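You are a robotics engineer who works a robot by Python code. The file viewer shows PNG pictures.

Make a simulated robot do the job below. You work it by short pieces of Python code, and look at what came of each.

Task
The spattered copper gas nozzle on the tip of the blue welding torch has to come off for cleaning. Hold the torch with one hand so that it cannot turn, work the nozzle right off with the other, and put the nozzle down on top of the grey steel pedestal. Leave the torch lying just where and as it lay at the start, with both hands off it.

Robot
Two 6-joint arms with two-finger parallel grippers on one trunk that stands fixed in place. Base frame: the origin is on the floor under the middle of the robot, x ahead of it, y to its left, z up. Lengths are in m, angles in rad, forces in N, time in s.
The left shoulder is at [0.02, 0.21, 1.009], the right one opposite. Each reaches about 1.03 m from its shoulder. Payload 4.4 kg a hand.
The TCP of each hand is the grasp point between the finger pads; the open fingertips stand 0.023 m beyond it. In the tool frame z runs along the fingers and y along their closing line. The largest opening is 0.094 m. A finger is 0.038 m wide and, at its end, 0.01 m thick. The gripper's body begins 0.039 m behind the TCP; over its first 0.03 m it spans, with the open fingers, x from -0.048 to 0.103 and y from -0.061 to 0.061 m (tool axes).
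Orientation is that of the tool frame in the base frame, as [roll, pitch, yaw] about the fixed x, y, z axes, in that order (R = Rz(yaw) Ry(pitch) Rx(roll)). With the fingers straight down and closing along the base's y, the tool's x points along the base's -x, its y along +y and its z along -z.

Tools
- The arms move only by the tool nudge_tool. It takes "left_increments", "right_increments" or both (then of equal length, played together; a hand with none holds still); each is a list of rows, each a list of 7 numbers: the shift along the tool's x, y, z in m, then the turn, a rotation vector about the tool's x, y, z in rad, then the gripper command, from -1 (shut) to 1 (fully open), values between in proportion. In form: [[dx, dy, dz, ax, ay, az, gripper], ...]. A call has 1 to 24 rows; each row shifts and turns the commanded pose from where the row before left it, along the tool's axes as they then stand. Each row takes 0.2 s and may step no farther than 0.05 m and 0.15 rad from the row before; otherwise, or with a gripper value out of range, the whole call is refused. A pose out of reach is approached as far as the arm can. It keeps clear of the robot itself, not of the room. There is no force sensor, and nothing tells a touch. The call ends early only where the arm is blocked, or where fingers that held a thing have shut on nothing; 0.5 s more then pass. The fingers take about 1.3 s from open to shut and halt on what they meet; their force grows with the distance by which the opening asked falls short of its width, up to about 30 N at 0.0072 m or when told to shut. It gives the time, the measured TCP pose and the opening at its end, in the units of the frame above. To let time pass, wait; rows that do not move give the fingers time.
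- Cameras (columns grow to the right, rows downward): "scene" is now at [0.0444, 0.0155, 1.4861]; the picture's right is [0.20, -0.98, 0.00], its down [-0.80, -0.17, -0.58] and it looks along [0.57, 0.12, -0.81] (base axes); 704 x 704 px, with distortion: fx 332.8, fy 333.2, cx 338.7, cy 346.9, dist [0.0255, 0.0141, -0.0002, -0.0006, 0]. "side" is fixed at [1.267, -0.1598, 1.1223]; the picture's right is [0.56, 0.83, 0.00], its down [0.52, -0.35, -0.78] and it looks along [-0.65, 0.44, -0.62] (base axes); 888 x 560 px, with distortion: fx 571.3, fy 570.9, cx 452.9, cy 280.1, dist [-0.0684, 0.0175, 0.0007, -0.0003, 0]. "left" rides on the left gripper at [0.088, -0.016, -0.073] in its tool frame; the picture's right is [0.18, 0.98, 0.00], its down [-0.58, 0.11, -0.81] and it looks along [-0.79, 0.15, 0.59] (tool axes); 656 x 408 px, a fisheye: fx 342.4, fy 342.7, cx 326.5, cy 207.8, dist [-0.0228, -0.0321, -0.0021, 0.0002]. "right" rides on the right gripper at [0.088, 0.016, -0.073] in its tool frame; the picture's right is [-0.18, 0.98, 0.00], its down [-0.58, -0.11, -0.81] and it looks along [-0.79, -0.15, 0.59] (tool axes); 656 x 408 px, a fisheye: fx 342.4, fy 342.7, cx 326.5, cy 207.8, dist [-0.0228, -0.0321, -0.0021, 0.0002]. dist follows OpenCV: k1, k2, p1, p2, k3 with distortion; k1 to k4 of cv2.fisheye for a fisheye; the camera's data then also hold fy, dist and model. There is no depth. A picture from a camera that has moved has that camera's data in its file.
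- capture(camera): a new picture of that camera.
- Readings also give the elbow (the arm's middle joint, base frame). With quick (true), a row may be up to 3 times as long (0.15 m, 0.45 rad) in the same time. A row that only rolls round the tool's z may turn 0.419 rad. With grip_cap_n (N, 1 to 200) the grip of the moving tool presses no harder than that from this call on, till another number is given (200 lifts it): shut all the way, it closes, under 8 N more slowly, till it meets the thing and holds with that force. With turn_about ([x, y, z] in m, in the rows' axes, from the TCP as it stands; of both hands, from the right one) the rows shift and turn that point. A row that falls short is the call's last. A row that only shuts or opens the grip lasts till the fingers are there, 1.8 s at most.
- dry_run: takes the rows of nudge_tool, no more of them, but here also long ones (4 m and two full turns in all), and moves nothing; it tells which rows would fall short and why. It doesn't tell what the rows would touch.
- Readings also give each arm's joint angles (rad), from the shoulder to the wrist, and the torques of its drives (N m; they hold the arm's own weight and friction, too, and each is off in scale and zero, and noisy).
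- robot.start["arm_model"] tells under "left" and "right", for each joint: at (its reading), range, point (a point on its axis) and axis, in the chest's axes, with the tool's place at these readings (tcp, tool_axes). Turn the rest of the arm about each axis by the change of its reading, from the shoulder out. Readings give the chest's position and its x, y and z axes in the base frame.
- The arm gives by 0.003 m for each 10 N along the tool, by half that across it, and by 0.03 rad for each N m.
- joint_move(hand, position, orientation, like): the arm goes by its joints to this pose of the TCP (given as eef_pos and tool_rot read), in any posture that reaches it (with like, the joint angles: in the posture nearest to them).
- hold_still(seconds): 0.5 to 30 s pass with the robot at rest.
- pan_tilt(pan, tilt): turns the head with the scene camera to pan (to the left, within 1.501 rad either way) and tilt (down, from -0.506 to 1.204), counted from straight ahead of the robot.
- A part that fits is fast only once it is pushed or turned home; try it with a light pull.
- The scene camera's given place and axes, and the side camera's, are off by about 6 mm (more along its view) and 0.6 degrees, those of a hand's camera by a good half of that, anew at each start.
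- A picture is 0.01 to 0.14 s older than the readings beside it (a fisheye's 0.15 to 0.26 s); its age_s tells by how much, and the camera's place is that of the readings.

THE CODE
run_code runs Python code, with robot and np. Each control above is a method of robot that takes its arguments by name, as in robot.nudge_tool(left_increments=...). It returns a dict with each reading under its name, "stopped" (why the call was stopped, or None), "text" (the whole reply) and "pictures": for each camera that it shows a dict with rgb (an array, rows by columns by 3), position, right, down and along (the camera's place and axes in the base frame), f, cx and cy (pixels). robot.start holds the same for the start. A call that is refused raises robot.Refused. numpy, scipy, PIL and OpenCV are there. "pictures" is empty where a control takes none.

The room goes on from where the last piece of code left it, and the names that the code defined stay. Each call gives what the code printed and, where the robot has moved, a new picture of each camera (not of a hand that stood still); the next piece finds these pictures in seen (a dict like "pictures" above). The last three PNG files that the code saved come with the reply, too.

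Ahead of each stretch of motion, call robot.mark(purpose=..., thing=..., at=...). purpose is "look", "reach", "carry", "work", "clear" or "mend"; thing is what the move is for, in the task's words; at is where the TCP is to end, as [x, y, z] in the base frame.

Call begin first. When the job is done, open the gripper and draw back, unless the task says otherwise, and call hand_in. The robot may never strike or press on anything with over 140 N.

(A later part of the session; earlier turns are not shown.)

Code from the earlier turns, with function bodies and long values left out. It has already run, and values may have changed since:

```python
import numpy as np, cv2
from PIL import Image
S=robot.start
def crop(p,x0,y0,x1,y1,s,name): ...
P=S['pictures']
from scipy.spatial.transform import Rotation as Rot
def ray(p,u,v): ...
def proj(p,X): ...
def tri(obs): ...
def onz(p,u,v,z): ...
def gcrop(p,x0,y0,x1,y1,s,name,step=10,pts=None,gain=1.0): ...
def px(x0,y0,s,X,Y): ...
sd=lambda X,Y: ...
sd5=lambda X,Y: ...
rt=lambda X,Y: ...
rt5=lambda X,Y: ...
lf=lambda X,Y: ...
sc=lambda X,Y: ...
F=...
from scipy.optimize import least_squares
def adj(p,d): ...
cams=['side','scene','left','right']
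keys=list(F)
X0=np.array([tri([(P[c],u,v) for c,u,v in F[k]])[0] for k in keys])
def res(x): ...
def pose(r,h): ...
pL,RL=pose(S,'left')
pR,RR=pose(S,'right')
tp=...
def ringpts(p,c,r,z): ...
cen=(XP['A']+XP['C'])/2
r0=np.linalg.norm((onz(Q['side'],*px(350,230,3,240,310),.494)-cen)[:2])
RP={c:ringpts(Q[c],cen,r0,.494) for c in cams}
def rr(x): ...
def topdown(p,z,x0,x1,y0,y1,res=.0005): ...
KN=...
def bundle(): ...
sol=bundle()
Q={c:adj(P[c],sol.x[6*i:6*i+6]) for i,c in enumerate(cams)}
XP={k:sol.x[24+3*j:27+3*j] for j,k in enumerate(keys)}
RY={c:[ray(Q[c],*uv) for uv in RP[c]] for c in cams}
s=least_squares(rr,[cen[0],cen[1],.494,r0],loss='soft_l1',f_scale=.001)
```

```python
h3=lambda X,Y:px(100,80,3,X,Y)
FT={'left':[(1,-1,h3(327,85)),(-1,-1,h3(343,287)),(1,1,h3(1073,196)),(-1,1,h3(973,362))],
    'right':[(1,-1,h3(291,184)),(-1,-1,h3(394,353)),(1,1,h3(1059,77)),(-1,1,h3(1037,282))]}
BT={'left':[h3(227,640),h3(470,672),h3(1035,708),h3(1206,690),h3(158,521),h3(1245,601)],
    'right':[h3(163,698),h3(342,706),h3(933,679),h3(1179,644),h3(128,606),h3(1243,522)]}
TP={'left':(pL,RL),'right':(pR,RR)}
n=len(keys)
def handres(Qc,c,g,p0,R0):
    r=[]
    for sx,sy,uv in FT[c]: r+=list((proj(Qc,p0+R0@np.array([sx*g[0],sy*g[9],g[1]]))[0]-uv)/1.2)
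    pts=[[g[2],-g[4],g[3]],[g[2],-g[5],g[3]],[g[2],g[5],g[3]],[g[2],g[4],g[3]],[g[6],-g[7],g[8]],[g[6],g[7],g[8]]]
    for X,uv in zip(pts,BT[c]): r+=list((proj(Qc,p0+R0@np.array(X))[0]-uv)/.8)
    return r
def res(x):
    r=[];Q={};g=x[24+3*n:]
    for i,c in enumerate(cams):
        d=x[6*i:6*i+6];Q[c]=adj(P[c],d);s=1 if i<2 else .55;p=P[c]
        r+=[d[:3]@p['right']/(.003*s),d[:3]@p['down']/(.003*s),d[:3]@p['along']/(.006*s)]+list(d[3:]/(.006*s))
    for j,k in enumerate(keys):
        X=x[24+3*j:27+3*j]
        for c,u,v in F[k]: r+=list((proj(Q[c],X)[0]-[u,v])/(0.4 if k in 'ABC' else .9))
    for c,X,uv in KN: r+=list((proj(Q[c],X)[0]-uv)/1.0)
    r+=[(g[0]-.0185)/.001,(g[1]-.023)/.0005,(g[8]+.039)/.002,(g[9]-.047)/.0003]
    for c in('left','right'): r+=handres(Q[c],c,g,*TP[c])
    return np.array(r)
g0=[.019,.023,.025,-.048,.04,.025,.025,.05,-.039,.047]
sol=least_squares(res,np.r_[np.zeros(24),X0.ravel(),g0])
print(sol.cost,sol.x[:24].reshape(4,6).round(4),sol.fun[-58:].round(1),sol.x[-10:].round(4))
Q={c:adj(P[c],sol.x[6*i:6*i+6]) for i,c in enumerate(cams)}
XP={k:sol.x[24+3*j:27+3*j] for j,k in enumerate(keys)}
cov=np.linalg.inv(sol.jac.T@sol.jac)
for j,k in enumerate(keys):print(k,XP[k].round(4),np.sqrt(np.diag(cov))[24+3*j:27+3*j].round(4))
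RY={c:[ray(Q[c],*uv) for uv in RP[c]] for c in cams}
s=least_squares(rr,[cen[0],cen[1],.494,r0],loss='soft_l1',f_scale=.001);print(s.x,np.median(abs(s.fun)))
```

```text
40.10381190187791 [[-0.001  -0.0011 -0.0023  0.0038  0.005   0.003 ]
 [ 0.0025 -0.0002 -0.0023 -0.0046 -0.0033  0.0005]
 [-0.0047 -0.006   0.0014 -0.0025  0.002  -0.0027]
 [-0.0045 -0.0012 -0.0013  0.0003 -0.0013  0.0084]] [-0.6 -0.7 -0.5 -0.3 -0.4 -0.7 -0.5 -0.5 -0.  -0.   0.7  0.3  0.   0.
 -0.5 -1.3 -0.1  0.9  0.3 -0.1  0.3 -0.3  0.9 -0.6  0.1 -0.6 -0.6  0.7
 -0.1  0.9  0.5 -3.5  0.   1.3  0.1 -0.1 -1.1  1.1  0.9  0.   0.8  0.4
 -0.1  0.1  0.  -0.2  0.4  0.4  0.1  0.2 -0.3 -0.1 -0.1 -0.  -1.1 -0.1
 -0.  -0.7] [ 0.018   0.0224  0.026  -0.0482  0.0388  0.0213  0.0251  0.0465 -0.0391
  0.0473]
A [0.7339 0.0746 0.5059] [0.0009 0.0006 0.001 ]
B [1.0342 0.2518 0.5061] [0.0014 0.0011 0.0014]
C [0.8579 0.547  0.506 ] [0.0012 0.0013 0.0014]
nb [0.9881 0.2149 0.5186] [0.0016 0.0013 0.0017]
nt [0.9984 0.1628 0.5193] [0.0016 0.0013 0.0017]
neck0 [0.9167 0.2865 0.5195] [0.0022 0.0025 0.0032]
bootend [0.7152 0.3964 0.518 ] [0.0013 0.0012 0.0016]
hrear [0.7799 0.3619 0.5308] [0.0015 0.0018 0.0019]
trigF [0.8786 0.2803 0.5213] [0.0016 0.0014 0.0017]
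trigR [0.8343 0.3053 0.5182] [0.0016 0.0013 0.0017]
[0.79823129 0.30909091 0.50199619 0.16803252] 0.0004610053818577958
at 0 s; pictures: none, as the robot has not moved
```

```python
AM=S['arm_model'];CH=np.array([0,0,1.009])
def fk(h,q,full=False):
    m=AM[h];R=np.eye(3);t=np.zeros(3);pts=[]
    for i in range(7):
        a=np.array(m['axis'][i]);c=np.array(m['point'][i]);pts.append(R@c+t+CH)
        if np.linalg.norm(a)<.5: continue
        Ri=Rot.from_rotvec(a/np.linalg.norm(a)*(q[i]-m['at'][i])).as_matrix()
        t=t+R@(c-Ri@c);R=R@Ri
    p=R@np.array(m['tcp'])+t+CH;Rt=R@np.array(m['tool_axes']).T
    return (p,Rt,pts) if full else (p,Rt)
IDX=[0,1,3,4,5,6]
def ik(h,p,R,q0):
    rg=np.array(AM[h]['range'])[IDX]
    def f(x):
        q=np.zeros(7);q[IDX]=x;pp,RR_=fk(h,q)
        return np.r_[pp-p,.3*Rot.from_matrix(RR_@R.T).as_rotvec()]
    s=least_squares(f,np.clip(np.array(q0)[IDX],rg[:,0]+1e-4,rg[:,1]-1e-4),bounds=(rg[:,0],rg[:,1]))
    q=np.zeros(7);q[IDX]=s.x;return q,np.linalg.norm(s.fun)
def unit(v): v=np.array(v,float);return v/np.linalg.norm(v)
Z=np.array([0,0,1.])
def Rgrasp(yaw,t):
    h=np.array([np.cos(yaw),np.sin(yaw),0]);z=np.sin(t)*h-np.cos(t)*Z;x=-np.cos(t)*h-np.sin(t)*Z
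    return np.c_[x,np.cross(z,x),z]
def Rz(a): return Rot.from_rotvec([0,0,a]).as_matrix()
def rows_from(p0,R0,poses,grips):
    rows=[];p,R=p0,R0
    if np.isscalar(grips): grips=[grips]*len(poses)
    for (p1,R1),g in zip(poses,grips):
        rows.append([float(v) for v in np.r_[R.T@(p1-p),Rot.from_matrix(R.T@R1).as_rotvec(),g]]);p,R=p1,R1
    return rows
def ease(n):
    t=np.arange(1,n+1)/n;return t*t*(3-2*t)
def bez(ctrl,s):
    c=[np.array(x,float) for x in ctrl]
    while len(c)>1:c=[(1-s)*a+s*b for a,b in zip(c[:-1],c[1:])]
    return c[0]
def path(ctrl,R0,R1,n,rs=lambda s:s):
    w=Rot.from_matrix(R0.T@R1).as_rotvec()
    return [(bez(ctrl,s),R0@Rot.from_rotvec(w*rs(s)).as_matrix()) for s in ease(n)]
gw=lambda w:2*w/.094-1
hd=unit((XP['neck0']-XP['bootend'])*[1,1,0]);yaw0=np.arctan2(hd[1],hd[0]);print(np.degrees(yaw0))
nd=unit((XP['nt']-XP['nb'])*[1,1,0]);print(np.degrees(np.arctan2(nd[1],nd[0])))
G=np.array([.8165,.3415,.531])
for t in (8,10,12,15,20):
    q,e=ik('left',G,Rgrasp(yaw0,np.radians(t)),S['left_joint angles']);print(t,q.round(2),round(e,4))
nc=(XP['nb']+XP['nt'])/2
for W,dy in [((.66,.30,.68),-25),((.68,.27,.68),-20),((.66,.27,.68),-10),((.64,.25,.68),0),((.70,.28,.70),-25),((.68,.28,.72),-15)]:
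    W=np.array(W);Rr=Rz(np.radians(dy));N=W+Rr@(nc-G);z=-Rr@nd
    ql,el=ik('left',W,Rr@Rgrasp(yaw0,np.radians(13)),S['left_joint angles'])
    x=Z;R=np.c_[x,np.cross(z,x),z]
    q,e=ik('right',N,R,S['right_joint angles']);print(W,dy,N.round(3),ql.round(2),round(el,4),'|',q.round(2),round(e,4))
    q,e=ik('right',N,R,[-.4,1.3,0,1,1.5,-1.4,0]);print('      alt',q.round(2),round(e,4))
```

```text
-28.62495786936053
-78.9106517918471
8 [ 0.22  1.68  0.    0.45 -0.33  0.85 -0.54] 0.0
10 [ 0.22  1.65  0.    0.53 -0.32  0.78 -0.54] 0.0
12 [ 0.23  1.62  0.    0.58 -0.3   0.72 -0.55] 0.0
15 [ 0.23  1.59  0.    0.65 -0.27  0.64 -0.58] 0.0
20 [ 0.25  1.56  0.    0.72 -0.18  0.53 -0.66] 0.0
[0.66 0.3  0.68] -25 [0.756 0.087 0.668] [ 0.17  1.03  0.    1.72 -0.54  0.27 -0.62] 0.0 | [-0.01  1.63  0.    0.76  1.52  1.15  0.71] 0.0
      alt [-0.01  1.63  0.    0.76  1.52  1.15  0.71] 0.0
[0.68 0.27 0.68] -20 [0.794 0.066 0.668] [ 0.13  1.06  0.    1.69 -0.62  0.27 -0.42] 0.0 | [0.01 1.76 0.   0.38 1.35 1.26 1.  ] 0.0
      alt [0.01 1.76 0.   0.38 1.35 1.26 1.  ] 0.0
[0.66 0.27 0.68] -10 [0.808 0.089 0.668] [ 0.18  1.02  0.    1.85 -1.24  0.18  0.34] 0.0 | [-0.03  1.91  0.    0.03  1.24  1.4   1.23] 0.025
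      alt [-0.03  1.91  0.    0.03  1.24  1.4   1.23] 0.025
[0.64 0.25 0.68] 0 [0.817 0.097 0.668] [ 0.22  1.01  0.    1.94 -1.86  0.19  1.09] 0.0 | [-0.04  1.89  0.    0.03  1.19  1.5   1.25] 0.0576
      alt [-0.04  1.89  0.    0.03  1.19  1.5   1.25] 0.0576
[0.7  0.28 0.7 ] -25 [0.796 0.067 0.688] [ 0.12  1.05  0.    1.57 -0.4   0.39 -0.72] 0.0 | [0.   1.66 0.   0.58 1.45 1.17 0.88] 0.0
      alt [0.   1.66 0.   0.58 1.45 1.17 0.88] 0.0
[0.68 0.28 0.72] -15 [0.811 0.087 0.708] [ 0.12  0.98  0.    1.72 -0.6   0.3  -0.34] 0.0 | [-0.04  1.87  0.    0.03  1.27  1.35  1.26] 0.0025
      alt [-0.04  1.87  0.    0.03  1.27  1.35  1.26] 0.0025
at 0 s; pictures: none, as the robot has not moved
```

```python
RG=Rgrasp(yaw0,np.radians(10));G=np.array([.8165,.3415,.530])
cmd={'left':(pL.copy(),RL.copy()),'right':(pR.copy(),RR.copy())}
LOG=[]
def go(left=None,right=None,**kw):
    a={}
    for h,v in(('left',left),('right',right)):
        if v is not None: a[h+'_increments']=rows_from(*cmd[h],v[0],v[1])
    r=robot.nudge_tool(**a,**kw);LOG.append(r)
    for h,v in(('left',left),('right',right)):
        if v is not None: cmd[h]=v[0][-1]
    report(r);return r
def report(r):
    print('t',r['clock'],'stopped',r['stopped'])
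    for h in('left','right'):
        p,R=pose(r,h)
        print(h,p,'err',((p-cmd[h][0])*1000).round(1),Rot.from_matrix(cmd[h][1].T@R).as_rotvec().round(3),'w',r[h+'_grip_width'],'\n   q',r[h+'_joint angles'],'tau',r[h+'_joint torques'])
def dry(left=None,right=None):
    a={}
    for h,v in(('left',left),('right',right)):
        if v is not None:
            a[h+'_increments']=rows_from(*cmd[h],v[0],v[1]);A=np.array(a[h+'_increments'])
            print(h,'max step',np.linalg.norm(A[:,:3],axis=1).max().round(4),np.linalg.norm(A[:,3:6],axis=1).max().round(3))
    print(robot.dry_run(**a)['text'])
pre=G-.075*RG[:,2]
pp=path([pL,pL+[.14,-.02,0],pre-.12*RG[:,2],pre],RL,RG,16)
dry(left=(pp+[(G,RG)],1))
robot.mark(purpose='reach',thing='blue welding torch handle',at=G.tolist())
r1=go(left=(pp,1))
```

```text
left max step 0.075 0.083
every row is in reach
t 3.6 stopped None
left [0.8049 0.3478 0.6029] err [-0.2  0.1 -1. ] [-0.004  0.002 -0.002] w 0.0941 
   q [0.202, 1.41, 0.0, 0.899, -0.382, 0.66, -0.443] tau [-13.11, -42.24, -0.69, -7.7, -0.66, -0.35, -0.25]
right [6.123e-01 3.000e-04 7.997e-01] err [0. 0. 0.] [0. 0. 0.] w 0.0941 
   q [-0.396, 0.998, 0.0, 1.798, -0.621, 0.574, 0.588] tau [-11.57, -28.96, 1.12, -5.48, -0.08, 0.05, 0.17]
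at 4 s; pictures: scene, left, side
```

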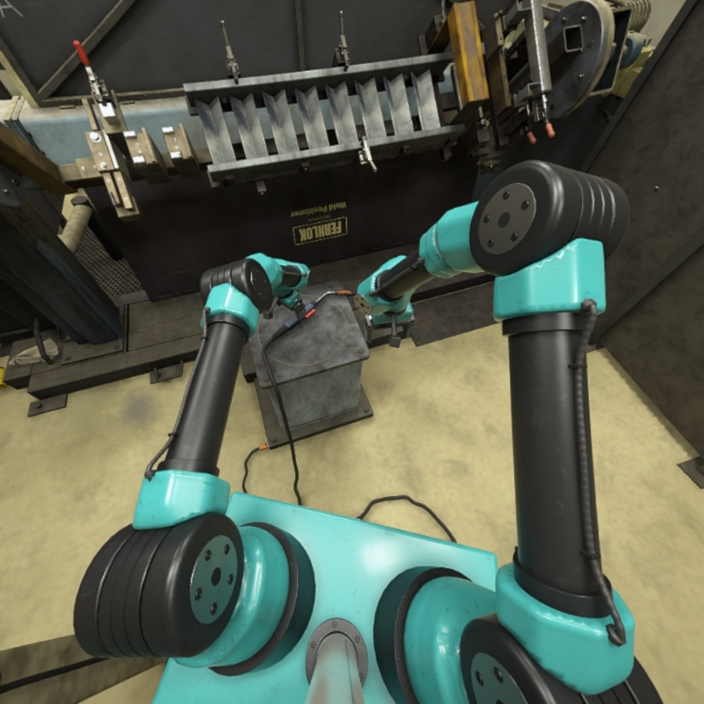

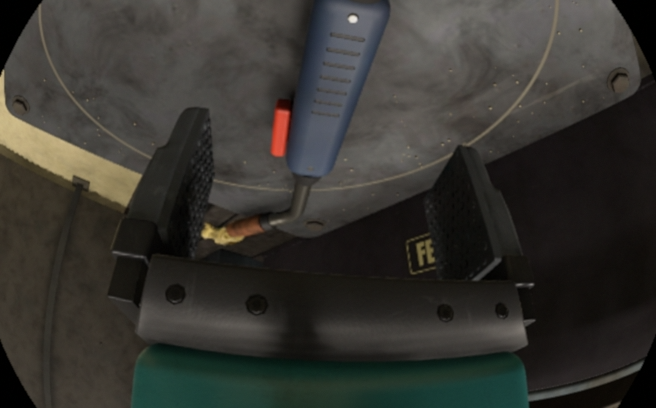

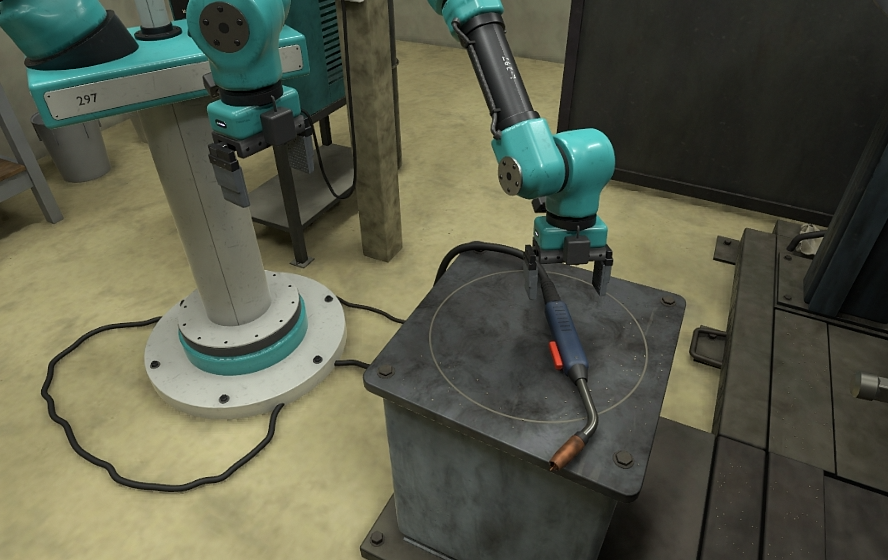

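```python
P1={k:dict(v) for k,v in seen.items()}
P1['left']=robot.capture(camera='left')['pictures']['left']
def camframe(p): return np.c_[p['right'],p['down'],p['along']]
CAL={}
def setcal(x):
    for i,c in enumerate(cams):
        C=camframe(P[c]);d=x[6*i:6*i+6];CAL[c]=np.r_[C.T@d[:3],C.T@d[3:]]
def cal(p,c):
    C=camframe(p);d=CAL[c];return adj(p,np.r_[C@d[:3],C@d[3:]])
setcal(sol.x)
q=cal(P1['left'],'left')
gcrop(q,0,0,330,260,4,'a.png',20,pts=proj(q,np.array(list(XP.values()))),gain=1.6)
gcrop(q,290,0,656,260,4,'b.png',20,pts=proj(q,np.array(list(XP.values()))),gain=1.6)
p1,R1=pose(r1,'left')
tp2=np.array([[-.018,.047,.0225],[-.018,-.047,.0225],[-.018,.057,.0225],[-.018,-.057,.0225],[-.026,.0388,-.0482],[-.026,-.0388,-.0482],[-.026,.0213,-.0482],[-.026,-.0213,-.0482]])
gcrop(cal(P1['side'],'side'),510,225,630,385,7,'c.png',10,pts=proj(Q['side'],p1+tp2@R1.T),gain=1.6)
```

```text
at 4 s; pictures: a.png, b.png, c.png
```

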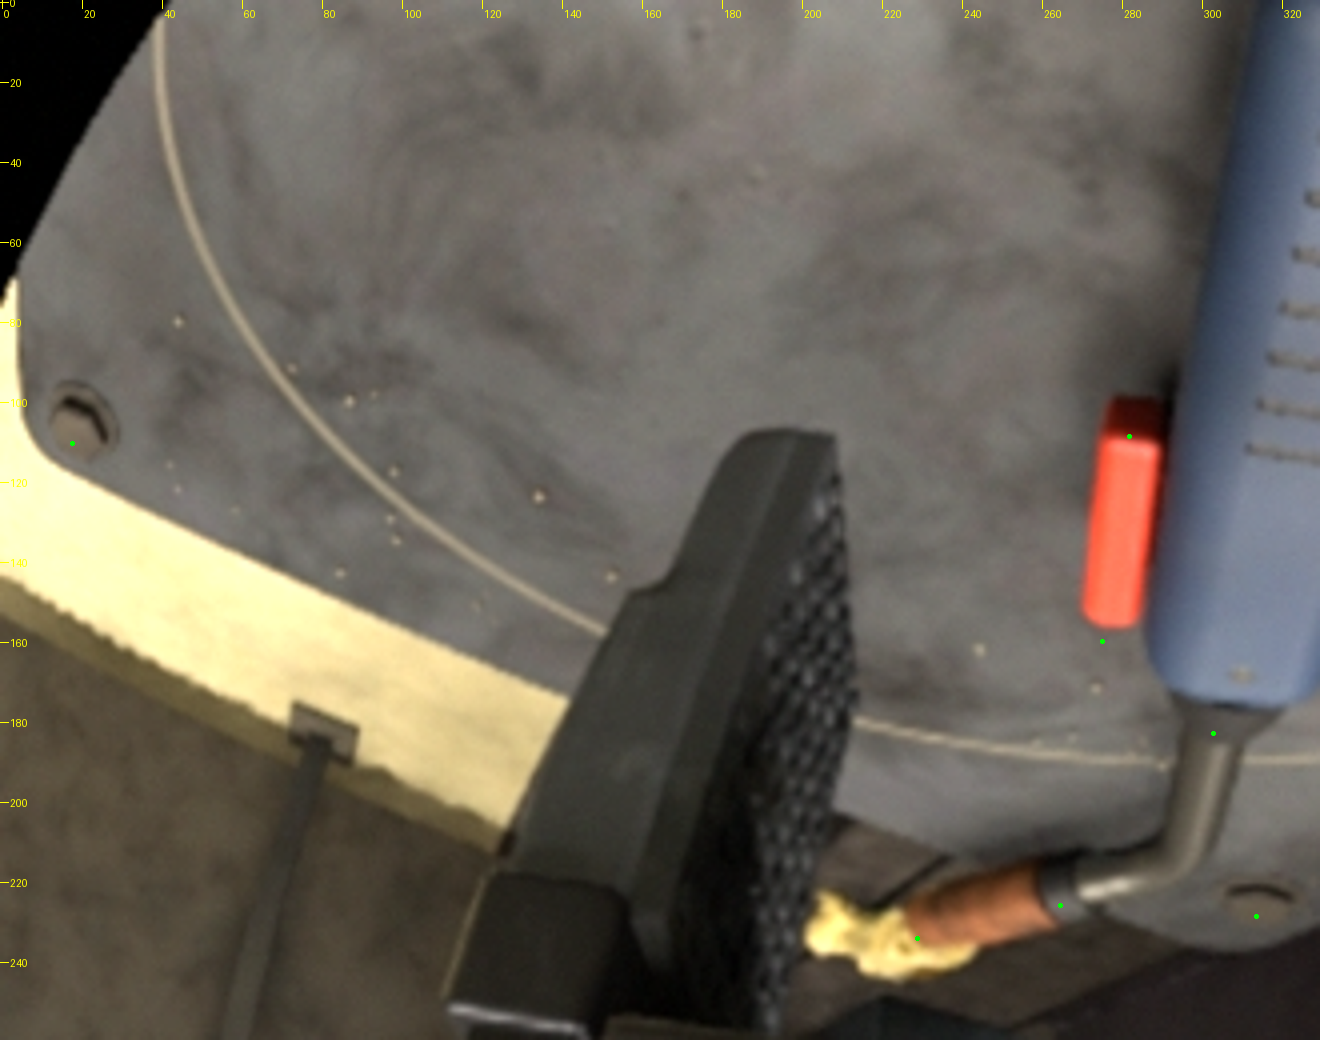

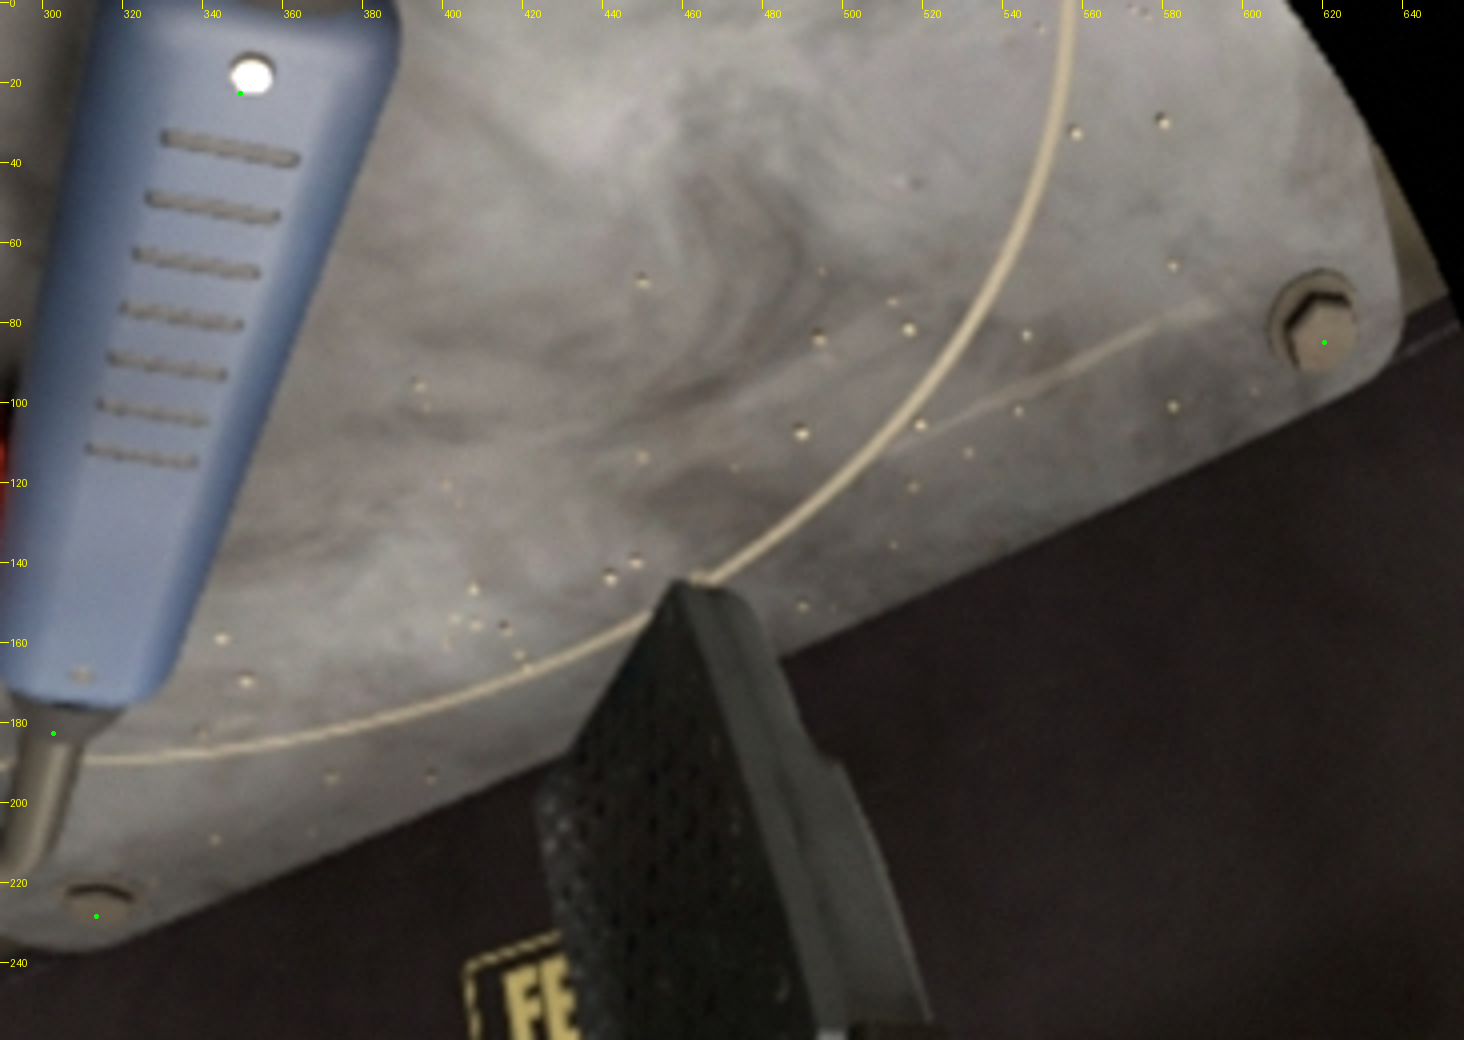

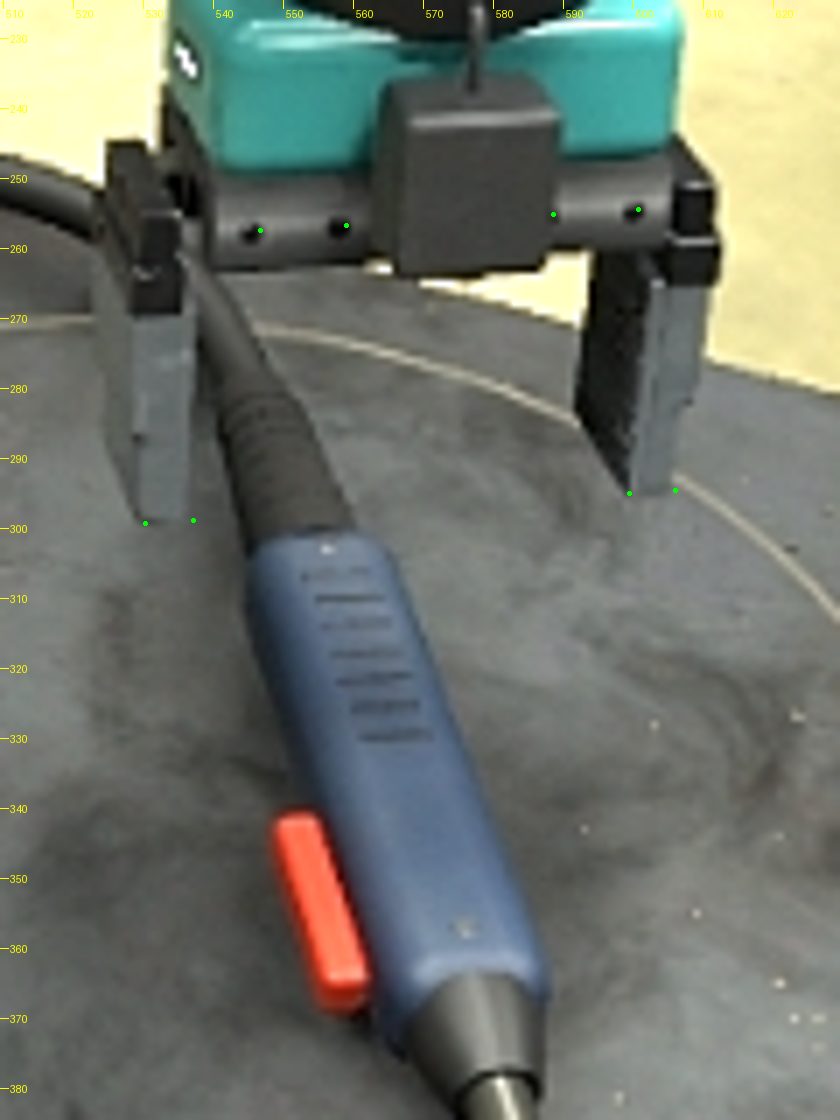

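```python
PIC={c:(P[c],c) for c in cams};PIC['left1']=(P1['left'],'left')
la=lambda X,Y:('left1',)+px(0,0,4,X,Y)
lb=lambda X,Y:('left1',)+px(290,0,4,X,Y)
s7=lambda X,Y:('side',)+px(510,225,7,X,Y)
F2={k:list(v) for k,v in F.items()}
F2['A'].append(la(76,433));F2['B'].append(la(1259,906));F2['C'].append(lb(1325,337))
F2['nb'].append(la(1043,897));F2['hrear'].append(lb(252,76));F2['trigR'].append(la(1131,438));F2['trigF'].append(la(1112,624))
F2['hfront']=[lb(81,674),s7(466,926)]
F2['g7']=[lb(142,456),s7(394,738)]
F2['s1']=[lb(801,432),s7(779,982)] if False else [lb(222,638),s7(696,913)]
del F2['s1']
KN2=KN+[('side',p1+R1@np.array(t),px(510,225,7,*uv)) for t,uv in [([-.018,.047,.0225],(629,495)),([-.018,-.047,.0225],(189,519)),([-.026,.0388,-.0482],(634,212)),([-.026,-.0388,-.0482],(252,234)),([-.026,-.0213,-.0482],(340,228))]]
keys2=list(F2);n2=len(keys2)
X02=np.array([XP[k] if k in XP else tri([(cal(*PIC[c]),u,v) for c,u,v in F2[k]])[0] for k in keys2])
def caladj(p,d):
    C=camframe(p);return adj(p,np.r_[C@d[:3],C@d[3:]])
def toolcam(c):
    p0,R0=TP[c];p=dict(P[c]);p['position']=np.array([.088,-.016 if c=='left' else .016,-.073])
    for a in('right','down','along'):p[a]=R0.T@P[c][a]
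    return p
print(RL.T@(P['left']['position']-pL),RR.T@(P['right']['position']-pR),R1.T@(P1['left']['position']-p1),R1.T@P1['left']['along'],RL.T@P['left']['along'])
hp=['left','right','left1']
def res(x):
    r=[];g=x[24+3*n2:34+3*n2];e=x[34+3*n2:].reshape(-1,6)
    for i,c in enumerate(cams):
        d=x[6*i:6*i+6];s=1 if i<2 else .55
        r+=list(d/(np.array([.003,.003,.006,.006,.006,.006])*s))
    QQ={k:caladj(p,x[6*cams.index(c):][:6]) for k,(p,c) in PIC.items()}
    for k,ee in zip(hp,e): QQ[k]=adj(QQ[k],ee);r+=list(ee/np.array([.0007]*3+[.0015]*3))
    for j,k in enumerate(keys2):
        X=x[24+3*j:27+3*j]
        for c,u,v in F2[k]: r+=list((proj(QQ[c],X)[0]-[u,v])/(0.4 if k in ('A','B','C','g7','hfront') else 1.))
    for c,X,uv in KN2: r+=list((proj(QQ[c],X)[0]-uv)/1.0)
    r+=[(g[0]-.0185)/.001,(g[1]-.023)/.0005,(g[8]+.039)/.002,(g[9]-.047)/.0003]
    for c in('left','right'): r+=handres(caladj(toolcam(c),x[6*cams.index(c):][:6]),c,g,np.zeros(3),np.eye(3))
    return np.array(r)
sol2=least_squares(res,np.r_[np.zeros(24),X02.ravel(),g0,np.zeros(18)],loss='soft_l1',f_scale=1.5,x_scale=.002)
print(sol2.cost,sol2.x[:24].reshape(4,6).round(4),sol2.x[-28:].round(4))
XP={k:sol2.x[24+3*j:27+3*j] for j,k in enumerate(keys2)}
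for k in keys2:print(k,XP[k].round(4))
for i,c in enumerate(cams):CAL[c]=sol2.x[6*i:6*i+6]
Q={c:cal(P[c],c) for c in cams};q=cal(P1['left'],'left')
RY={c:[ray(Q[c],*uv) for uv in RP[c]] for c in cams}
RY['left']+=[ray(q,*uv) for uv in ringpts(q,s.x[:2],s.x[3],s.x[2])]
s2=least_squares(rr,s.x,loss='soft_l1',f_scale=.001);print(s2.x,np.median(abs(s2.fun)))
d=XP['hfront']-XP['hrear'];print(np.degrees(np.arctan2(d[1],d[0])),np.linalg.norm(d))
```

```text
[ 0.08651802 -0.01513142 -0.0706776 ] [ 0.08695544  0.01568367 -0.07199072] [ 0.0882804  -0.01568884 -0.07192608] [-0.79143351  0.14808849  0.59301598] [-0.79224477  0.14858928  0.59180458]
44.29106079885044 [[-0.001   0.0013  0.0003  0.0055 -0.002  -0.0035]
 [ 0.0006 -0.0005  0.0021  0.002   0.0031 -0.0029]
 [-0.0023 -0.0035 -0.0063  0.0017 -0.0006  0.001 ]
 [-0.0004 -0.0034 -0.0036 -0.0008  0.0062 -0.005 ]] [ 0.0183  0.022   0.026  -0.0494  0.0396  0.0218  0.0251  0.0475 -0.0402
  0.048  -0.0002 -0.0002  0.0002  0.0002  0.0005 -0.0005 -0.0003  0.0003
 -0.      0.0002  0.0003  0.0011 -0.0002 -0.      0.0011 -0.0008 -0.0007
  0.0004]
A [0.7341 0.0755 0.5043]
B [1.0348 0.2535 0.5047]
C [0.858  0.5488 0.5054]
nb [0.9873 0.2143 0.5183]
nt [0.9989 0.164  0.5181]
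neck0 [0.9169 0.2879 0.5186]
bootend [0.715  0.3979 0.5172]
hrear [0.7795 0.3638 0.5296]
trigF [0.8786 0.2825 0.5195]
trigR [0.8353 0.3058 0.5186]
hfront [0.8861 0.3053 0.5295]
g7 [0.836  0.3327 0.5294]
[0.79819669 0.31086281 0.49986839 0.16814925] 0.0009823039151366925
-28.767587800035592 0.12156974564998024
at 4 s; pictures: none, as the robot has not moved
```

```python
hd=unit(d*[1,1,0]);yaw0=np.arctan2(hd[1],hd[0])
RG=Rgrasp(yaw0,np.radians(10));G=XP['hrear']+.044*hd;G[2]=.5292
print(G)
robot.mark(purpose='reach',thing='blue welding torch handle',at=G.tolist())
pp=path([cmd['left'][0],G],cmd['left'][1],RG,7)
gr=[gw(w) for w in np.linspace(.088,.058,7)]
r2=go(left=(pp+[pp[-1]],gr+[-1]))
```

```text
[0.81806047 0.34259289 0.5292    ]
t 6.2 stopped None
left [0.8171 0.3447 0.5279] err [-1.   2.1 -1.3] [ 0.005  0.002 -0.002] w 0.0358 
   q [0.225, 1.669, 0.0, 0.476, -0.304, 0.81, -0.564] tau [-13.62, -41.92, -0.19, -8.82, -1.11, -0.16, -0.25]
right [6.123e-01 3.000e-04 7.997e-01] err [0. 0. 0.] [0. 0. 0.] w 0.0941 
   q [-0.396, 0.998, 0.0, 1.798, -0.621, 0.574, 0.588] tau [-12.59, -29.3, 0.68, -6.2, 0.0, 0.08, 0.21]
at 6 s; pictures: scene, left, side
```

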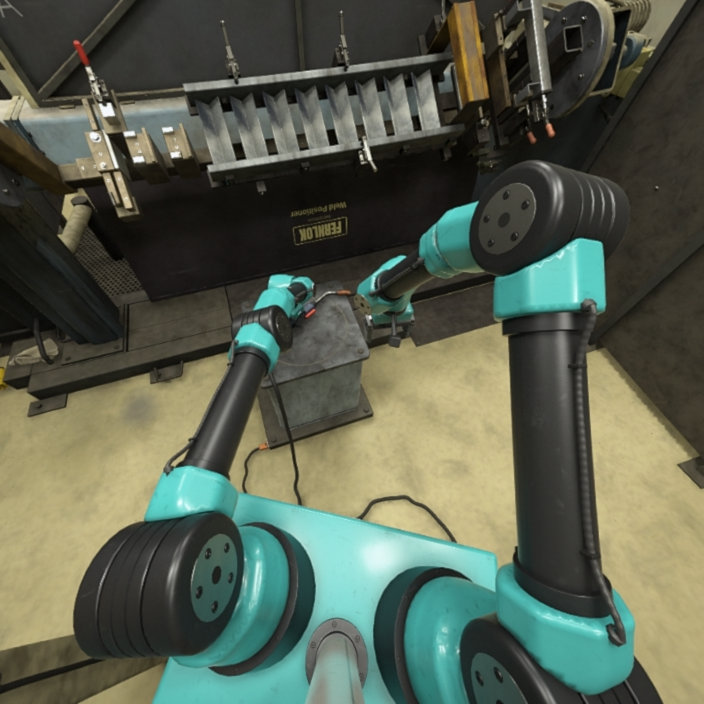

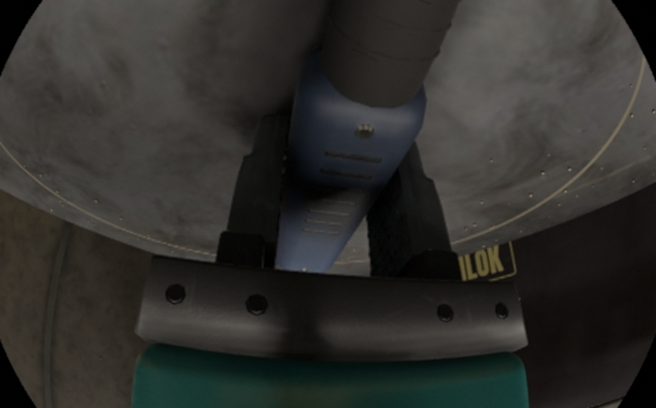

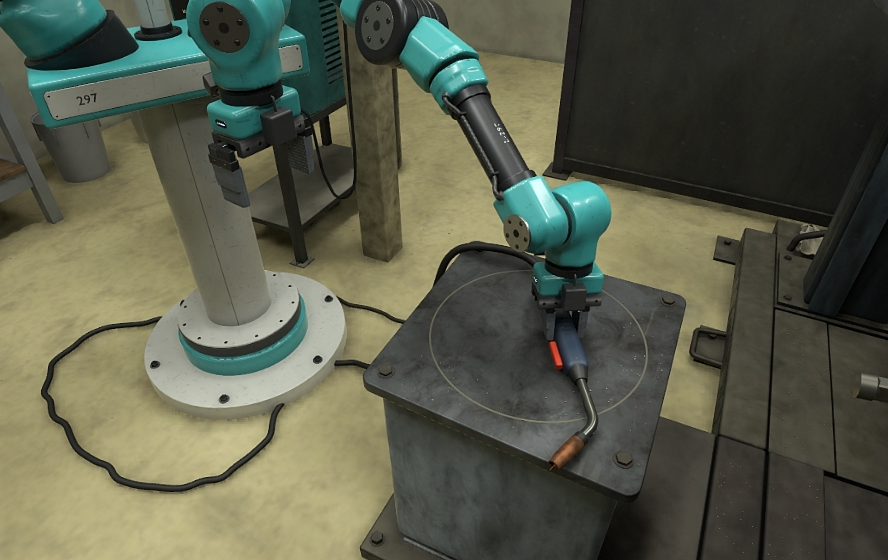

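```python
P2={k:dict(v) for k,v in seen.items()}
pG,RGm=pose(r2,'left')
W=np.array([.67,.30,.68]);RW=Rz(np.radians(-25))@RG
robot.mark(purpose='carry',thing='blue welding torch',at=W.tolist())
pp=path([G,G+[-.005,0,.10],W+[.06,.015,0],W],RG,RW,18,rs=lambda s:s*s*(3-2*s))
r3=go(left=(pp,-1))
```

```text
t 10.3 stopped None
left [0.6709 0.3014 0.6792] err [ 0.9  1.4 -0.8] [ 0.001 -0.003 -0.002] w 0.0358 
   q [0.162, 1.045, 0.0, 1.672, -0.579, 0.34, -0.578] tau [-13.66, -42.43, -0.66, -6.48, -0.74, -0.16, -0.41]
right [6.123e-01 3.000e-04 7.997e-01] err [0. 0. 0.] [0. 0. 0.] w 0.0941 
   q [-0.396, 0.998, 0.0, 1.798, -0.621, 0.574, 0.588] tau [-11.98, -28.48, -0.25, -5.94, -0.09, 0.04, 0.31]
at 10 s; pictures: scene, left, side
```

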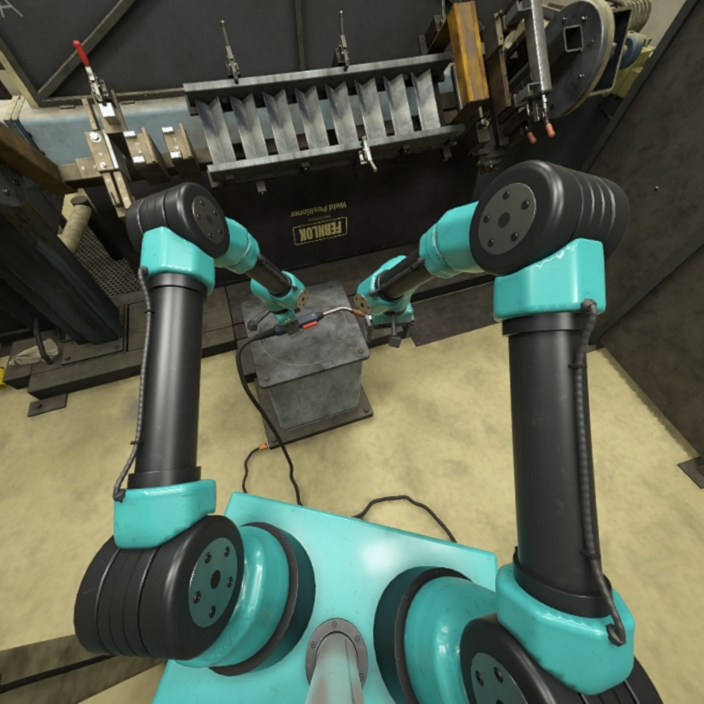

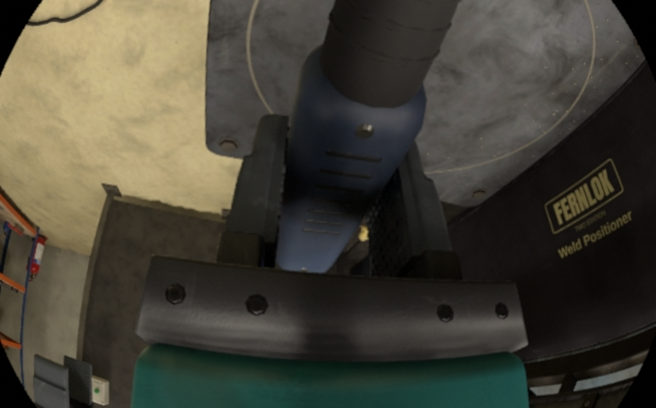

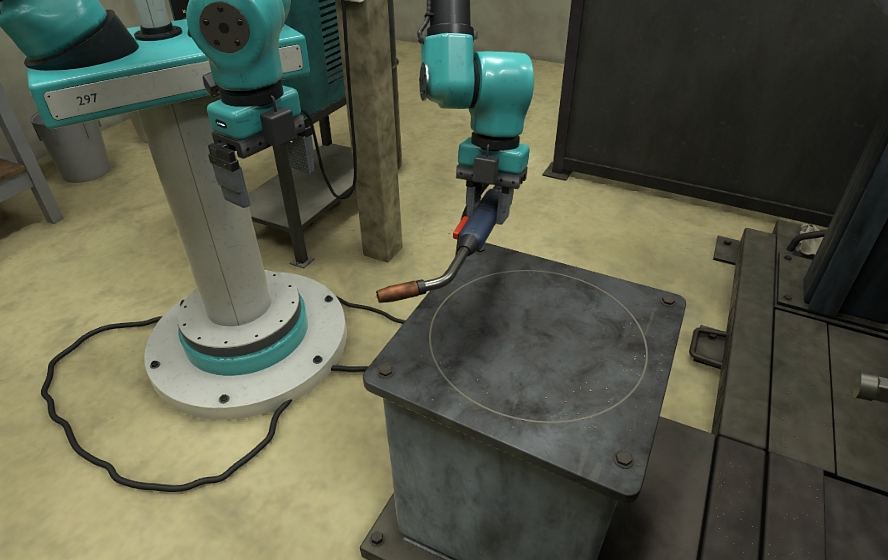

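```python
P3={k:dict(v) for k,v in seen.items()}
p3,R3=pose(r3,'left')
TL={k:RGm.T@(XP[k]-pG) for k in('nb','nt','neck0','hfront','hrear','trigF')}
pr={k:p3+R3@v for k,v in TL.items()};print(pr)
qs=cal(P3['side'],'side');qc=cal(P3['scene'],'scene')
gcrop(qs,365,200,505,315,9,'a.png',10,pts=proj(qs,np.array(list(pr.values()))),gain=1.3)
gcrop(qc,280,285,385,345,10,'b.png',10,pts=proj(qc,np.array(list(pr.values()))),gain=1.3)
gcrop(Q['side'],535,400,615,480,12,'c.png',10,pts=proj(Q['side'],np.array([XP['nb'],XP['nt']])),gain=1.5)
```

```text
{'nb': array([0.77014557, 0.11130241, 0.67050893]), 'nt': array([0.75939577, 0.06076734, 0.67033625]), 'neck0': array([0.73743431, 0.20771916, 0.67045998]), 'hfront': array([0.71671929, 0.23651913, 0.68122263]), 'hrear': array([0.64486258, 0.33457781, 0.68066427]), 'trigF': array([0.7003824 , 0.21905671, 0.67109193])}
at 10 s; pictures: a.png, b.png, c.png
```

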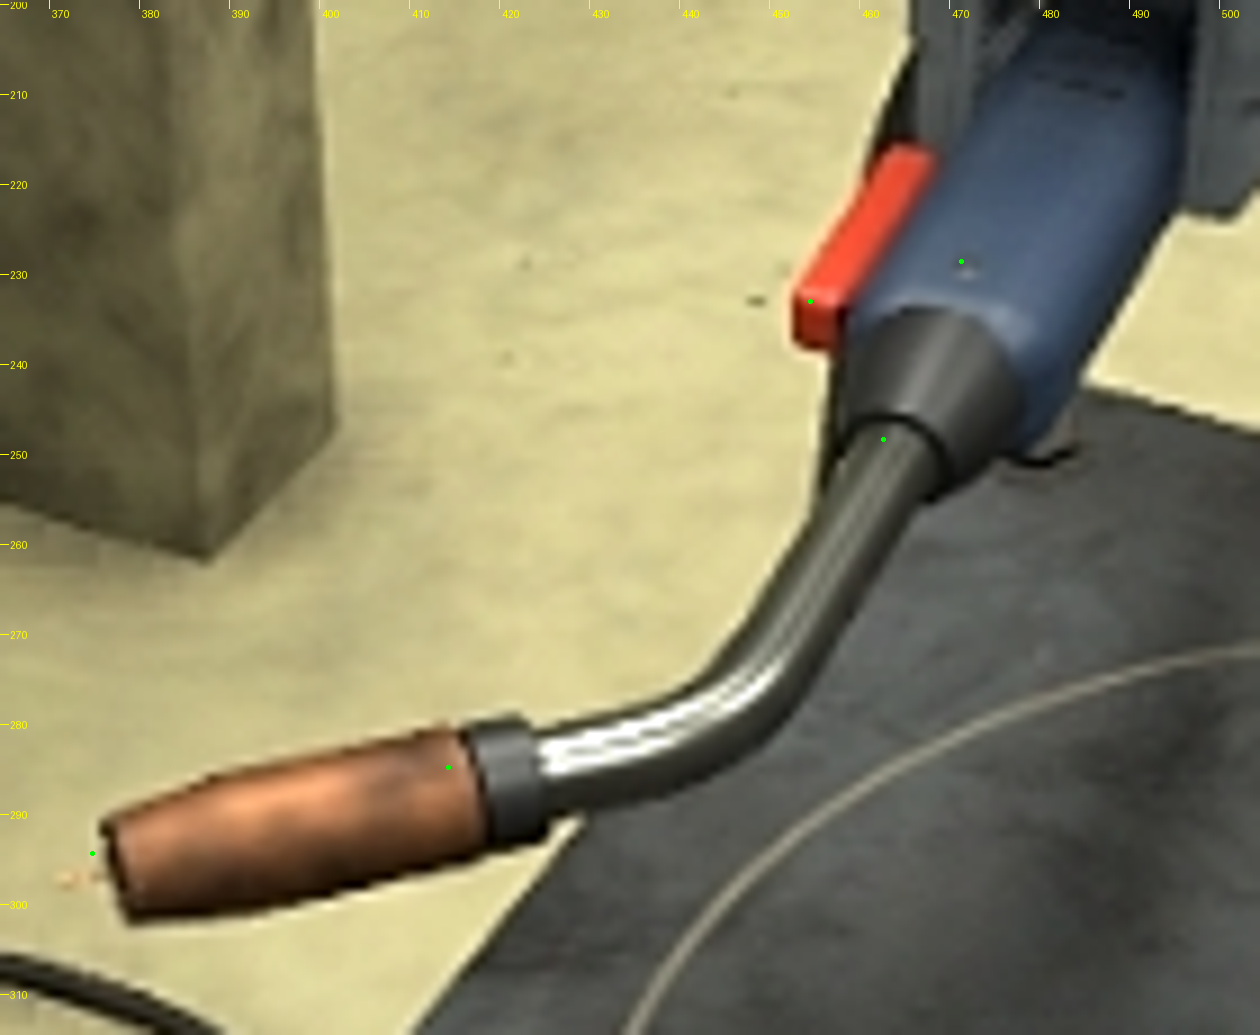

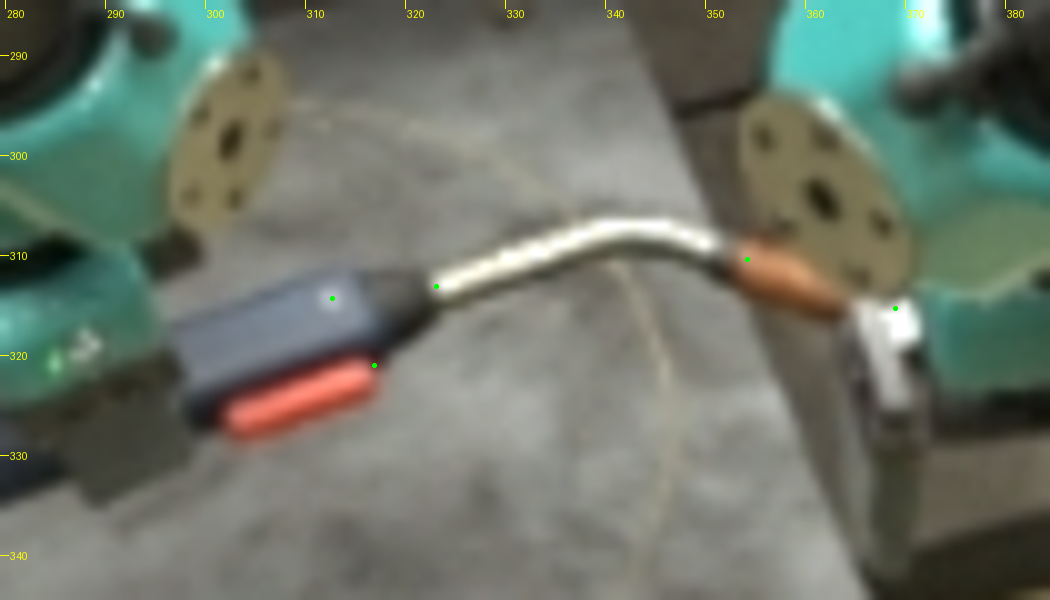

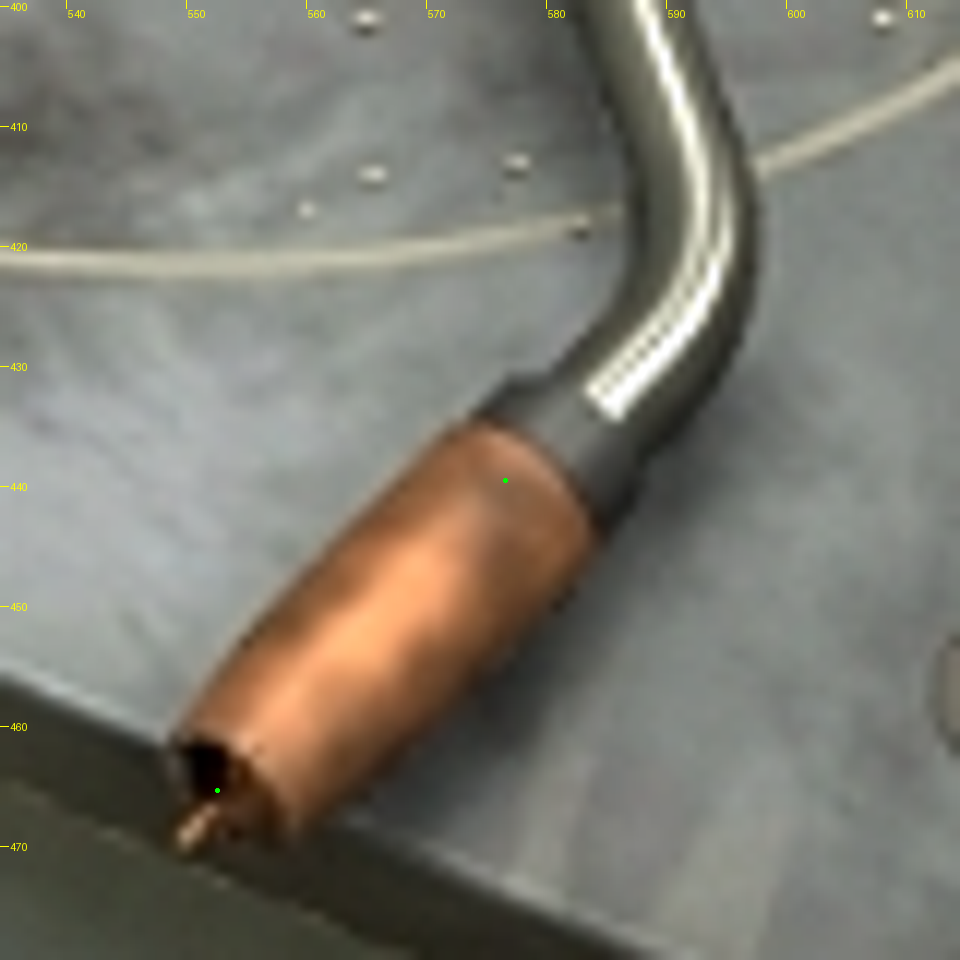

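```python
nb=onz(qs,*px(365,200,9,468,786),.668);nt=onz(qs,*px(365,200,9,114,871),.668)
print(nb,nt,np.linalg.norm(nb-nt),np.degrees(np.arctan2(*(nb-nt)[[1,0]])))
print(tri([(qs,*px(365,200,9,468,786)),(qc,*px(280,285,10,738,257))]))
az=unit(nb-nt)
def Rax(az,roll):  # roll 0: camera up ; + = about +z(tool)
    x=unit(Z-az*(Z@az));return np.c_[x,np.cross(az,x),az]@Rz(roll)
RN=Rax(az,np.pi)
preN=nb-.095*az
qa=np.array(r3['right_joint angles'])
qb,e=ik('right',preN,RN,[0,1.6,0,.8,1.5,1.15,-2.4]);print(qb.round(2),e)
print(ik('right',nb-.033*az,RN,qb))
HANDP=np.array([[x,y,z] for x in(-.019,.019) for y in(-.057,.057) for z in(.023,-.039)]+[[.105,.016,-.07],[.09,.016,-.06],[-.048,0,-.039]])
n=24;t=np.arange(1,n+1)/n
def trap(t,a=.25):
    v=1/(1-a);return np.where(t<a,v*t*t/(2*a),np.where(t>1-a,1-v*(1-t)**2/(2*a),v*(t-a/2)))
ss=trap(t);pp=[];qq=qa
p0,R0=cmd['right'];dR=fk('right',qa)[1].T@R0
for s_ in ss:
    R=fk('right',qa+(qb-qa)*s_)[1];R=Rot.from_matrix(R).as_matrix()
    p=bez([p0,p0+[.03,-.03,-.04],preN-.07*az,preN],s_);pp.append((p,R))
    qq,e=ik('right',p,R,qq);H=p+HANDP@R.T
    print(p.round(3),qq.round(2),round(e,4),'tipdist',np.linalg.norm(H-nt,axis=1).min().round(3),'zmin',H[:,2].min().round(3))
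pp[-1]=(preN,RN)
A=np.array(rows_from(p0,R0,pp,0));print(np.linalg.norm(A[:,3:6],axis=1).round(2))
print(robot.dry_run(right_increments=A.tolist())['text'])
```

```text
[0.77262403 0.11295903 0.668     ] [0.76178387 0.06266241 0.668     ] 0.05145151846724871 77.83739082454235
(array([0.77235789, 0.11394251, 0.66784071]), [0.0008, 0.0008])
[ 0.08  1.59  0.    0.8   1.44  1.22 -2.42] 1.8055342255351184e-13
(array([-6.91386719e-04,  1.65967872e+00,  0.00000000e+00,  6.78637058e-01,
        1.46813944e+00,  1.17592323e+00, -2.35544075e+00]), np.float64(3.2945671087677576e-09))
[ 0.613 -0.     0.799] [-0.4   1.    0.    1.79 -0.61  0.58  0.57] 0.0 tipdist 0.187 zmin 0.776
[ 0.614 -0.001  0.797] [-0.39  1.01  0.    1.77 -0.58  0.59  0.53] 0.0 tipdist 0.186 zmin 0.773
[ 0.616 -0.003  0.794] [-0.38  1.02  0.    1.75 -0.52  0.62  0.45] 0.0 tipdist 0.184 zmin 0.769
[ 0.62  -0.006  0.79 ] [-0.37  1.03  0.    1.7  -0.45  0.65  0.35] 0.0 tipdist 0.179 zmin 0.762
[ 0.625 -0.01   0.784] [-0.35  1.05  0.    1.65 -0.36  0.7   0.22] 0.0 tipdist 0.172 zmin 0.753
[ 0.632 -0.013  0.776] [-0.33  1.08  0.    1.57 -0.25  0.75  0.07] 0.0 tipdist 0.163 zmin 0.742
[ 0.64  -0.017  0.767] [-0.3   1.11  0.    1.49 -0.15  0.81 -0.1 ] 0.0 tipdist 0.153 zmin 0.728
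[ 0.649 -0.02   0.757] [-0.26  1.15  0.    1.41 -0.04  0.88 -0.25] 0.0 tipdist 0.142 zmin 0.715
[ 0.659 -0.023  0.748] [-0.23  1.18  0.    1.33  0.05  0.93 -0.41] 0.0 tipdist 0.131 zmin 0.702
[ 0.668 -0.025  0.738] [-0.2   1.22  0.    1.25  0.15  0.99 -0.56] 0.0 tipdist 0.119 zmin 0.689
[ 0.678 -0.026  0.728] [-0.16  1.26  0.    1.17  0.25  1.04 -0.71] 0.0 tipdist 0.108 zmin 0.675
[ 0.688 -0.027  0.719] [-0.13  1.3   0.    1.1   0.35  1.09 -0.85] 0.0 tipdist 0.097 zmin 0.662
[ 0.698 -0.026  0.71 ] [-0.09  1.34  0.    1.03  0.45  1.13 -1.  ] 0.0 tipdist 0.086 zmin 0.651
[ 0.707 -0.025  0.701] [-0.06  1.38  0.    0.96  0.55  1.16 -1.14] 0.0 tipdist 0.077 zmin 0.641
[ 0.716 -0.022  0.693] [-0.03  1.41  0.    0.91  0.66  1.18 -1.29] 0.0 tipdist 0.069 zmin 0.634
[ 0.725 -0.018  0.686] [-0.01  1.45  0.    0.86  0.77  1.2  -1.45] 0.0 tipdist 0.063 zmin 0.63
[ 0.732 -0.013  0.68 ] [ 0.02  1.48  0.    0.83  0.89  1.21 -1.62] 0.0 tipdist 0.06 zmin 0.628
[ 0.739 -0.007  0.675] [ 0.04  1.51  0.    0.81  1.01  1.21 -1.8 ] 0.0 tipdist 0.06 zmin 0.61
[ 0.744 -0.     0.671] [ 0.05  1.53  0.    0.79  1.14  1.21 -1.97] 0.0 tipdist 0.06 zmin 0.592
[0.748 0.006 0.669] [ 0.07  1.55  0.    0.79  1.24  1.21 -2.13] 0.0 tipdist 0.062 zmin 0.579
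[0.75  0.012 0.668] [ 0.07  1.57  0.    0.8   1.32  1.22 -2.25] 0.0 tipdist 0.063 zmin 0.571
[0.752 0.016 0.668] [ 0.08  1.58  0.    0.8   1.39  1.22 -2.34] 0.0 tipdist 0.063 zmin 0.566
[0.752 0.019 0.668] [ 0.08  1.59  0.    0.8   1.42  1.22 -2.4 ] 0.0 tipdist 0.063 zmin 0.564
[0.753 0.02  0.668] [ 0.08  1.59  0.    0.8   1.44  1.22 -2.42] 0.0 tipdist 0.063 zmin 0.563
[0.01 0.02 0.03 0.05 0.06 0.08 0.09 0.1  0.11 0.11 0.12 0.13 0.14 0.14
 0.15 0.16 0.16 0.17 0.16 0.14 0.11 0.08 0.05 0.02]
every row is in reach
at 11 s; pictures: scene, side
```

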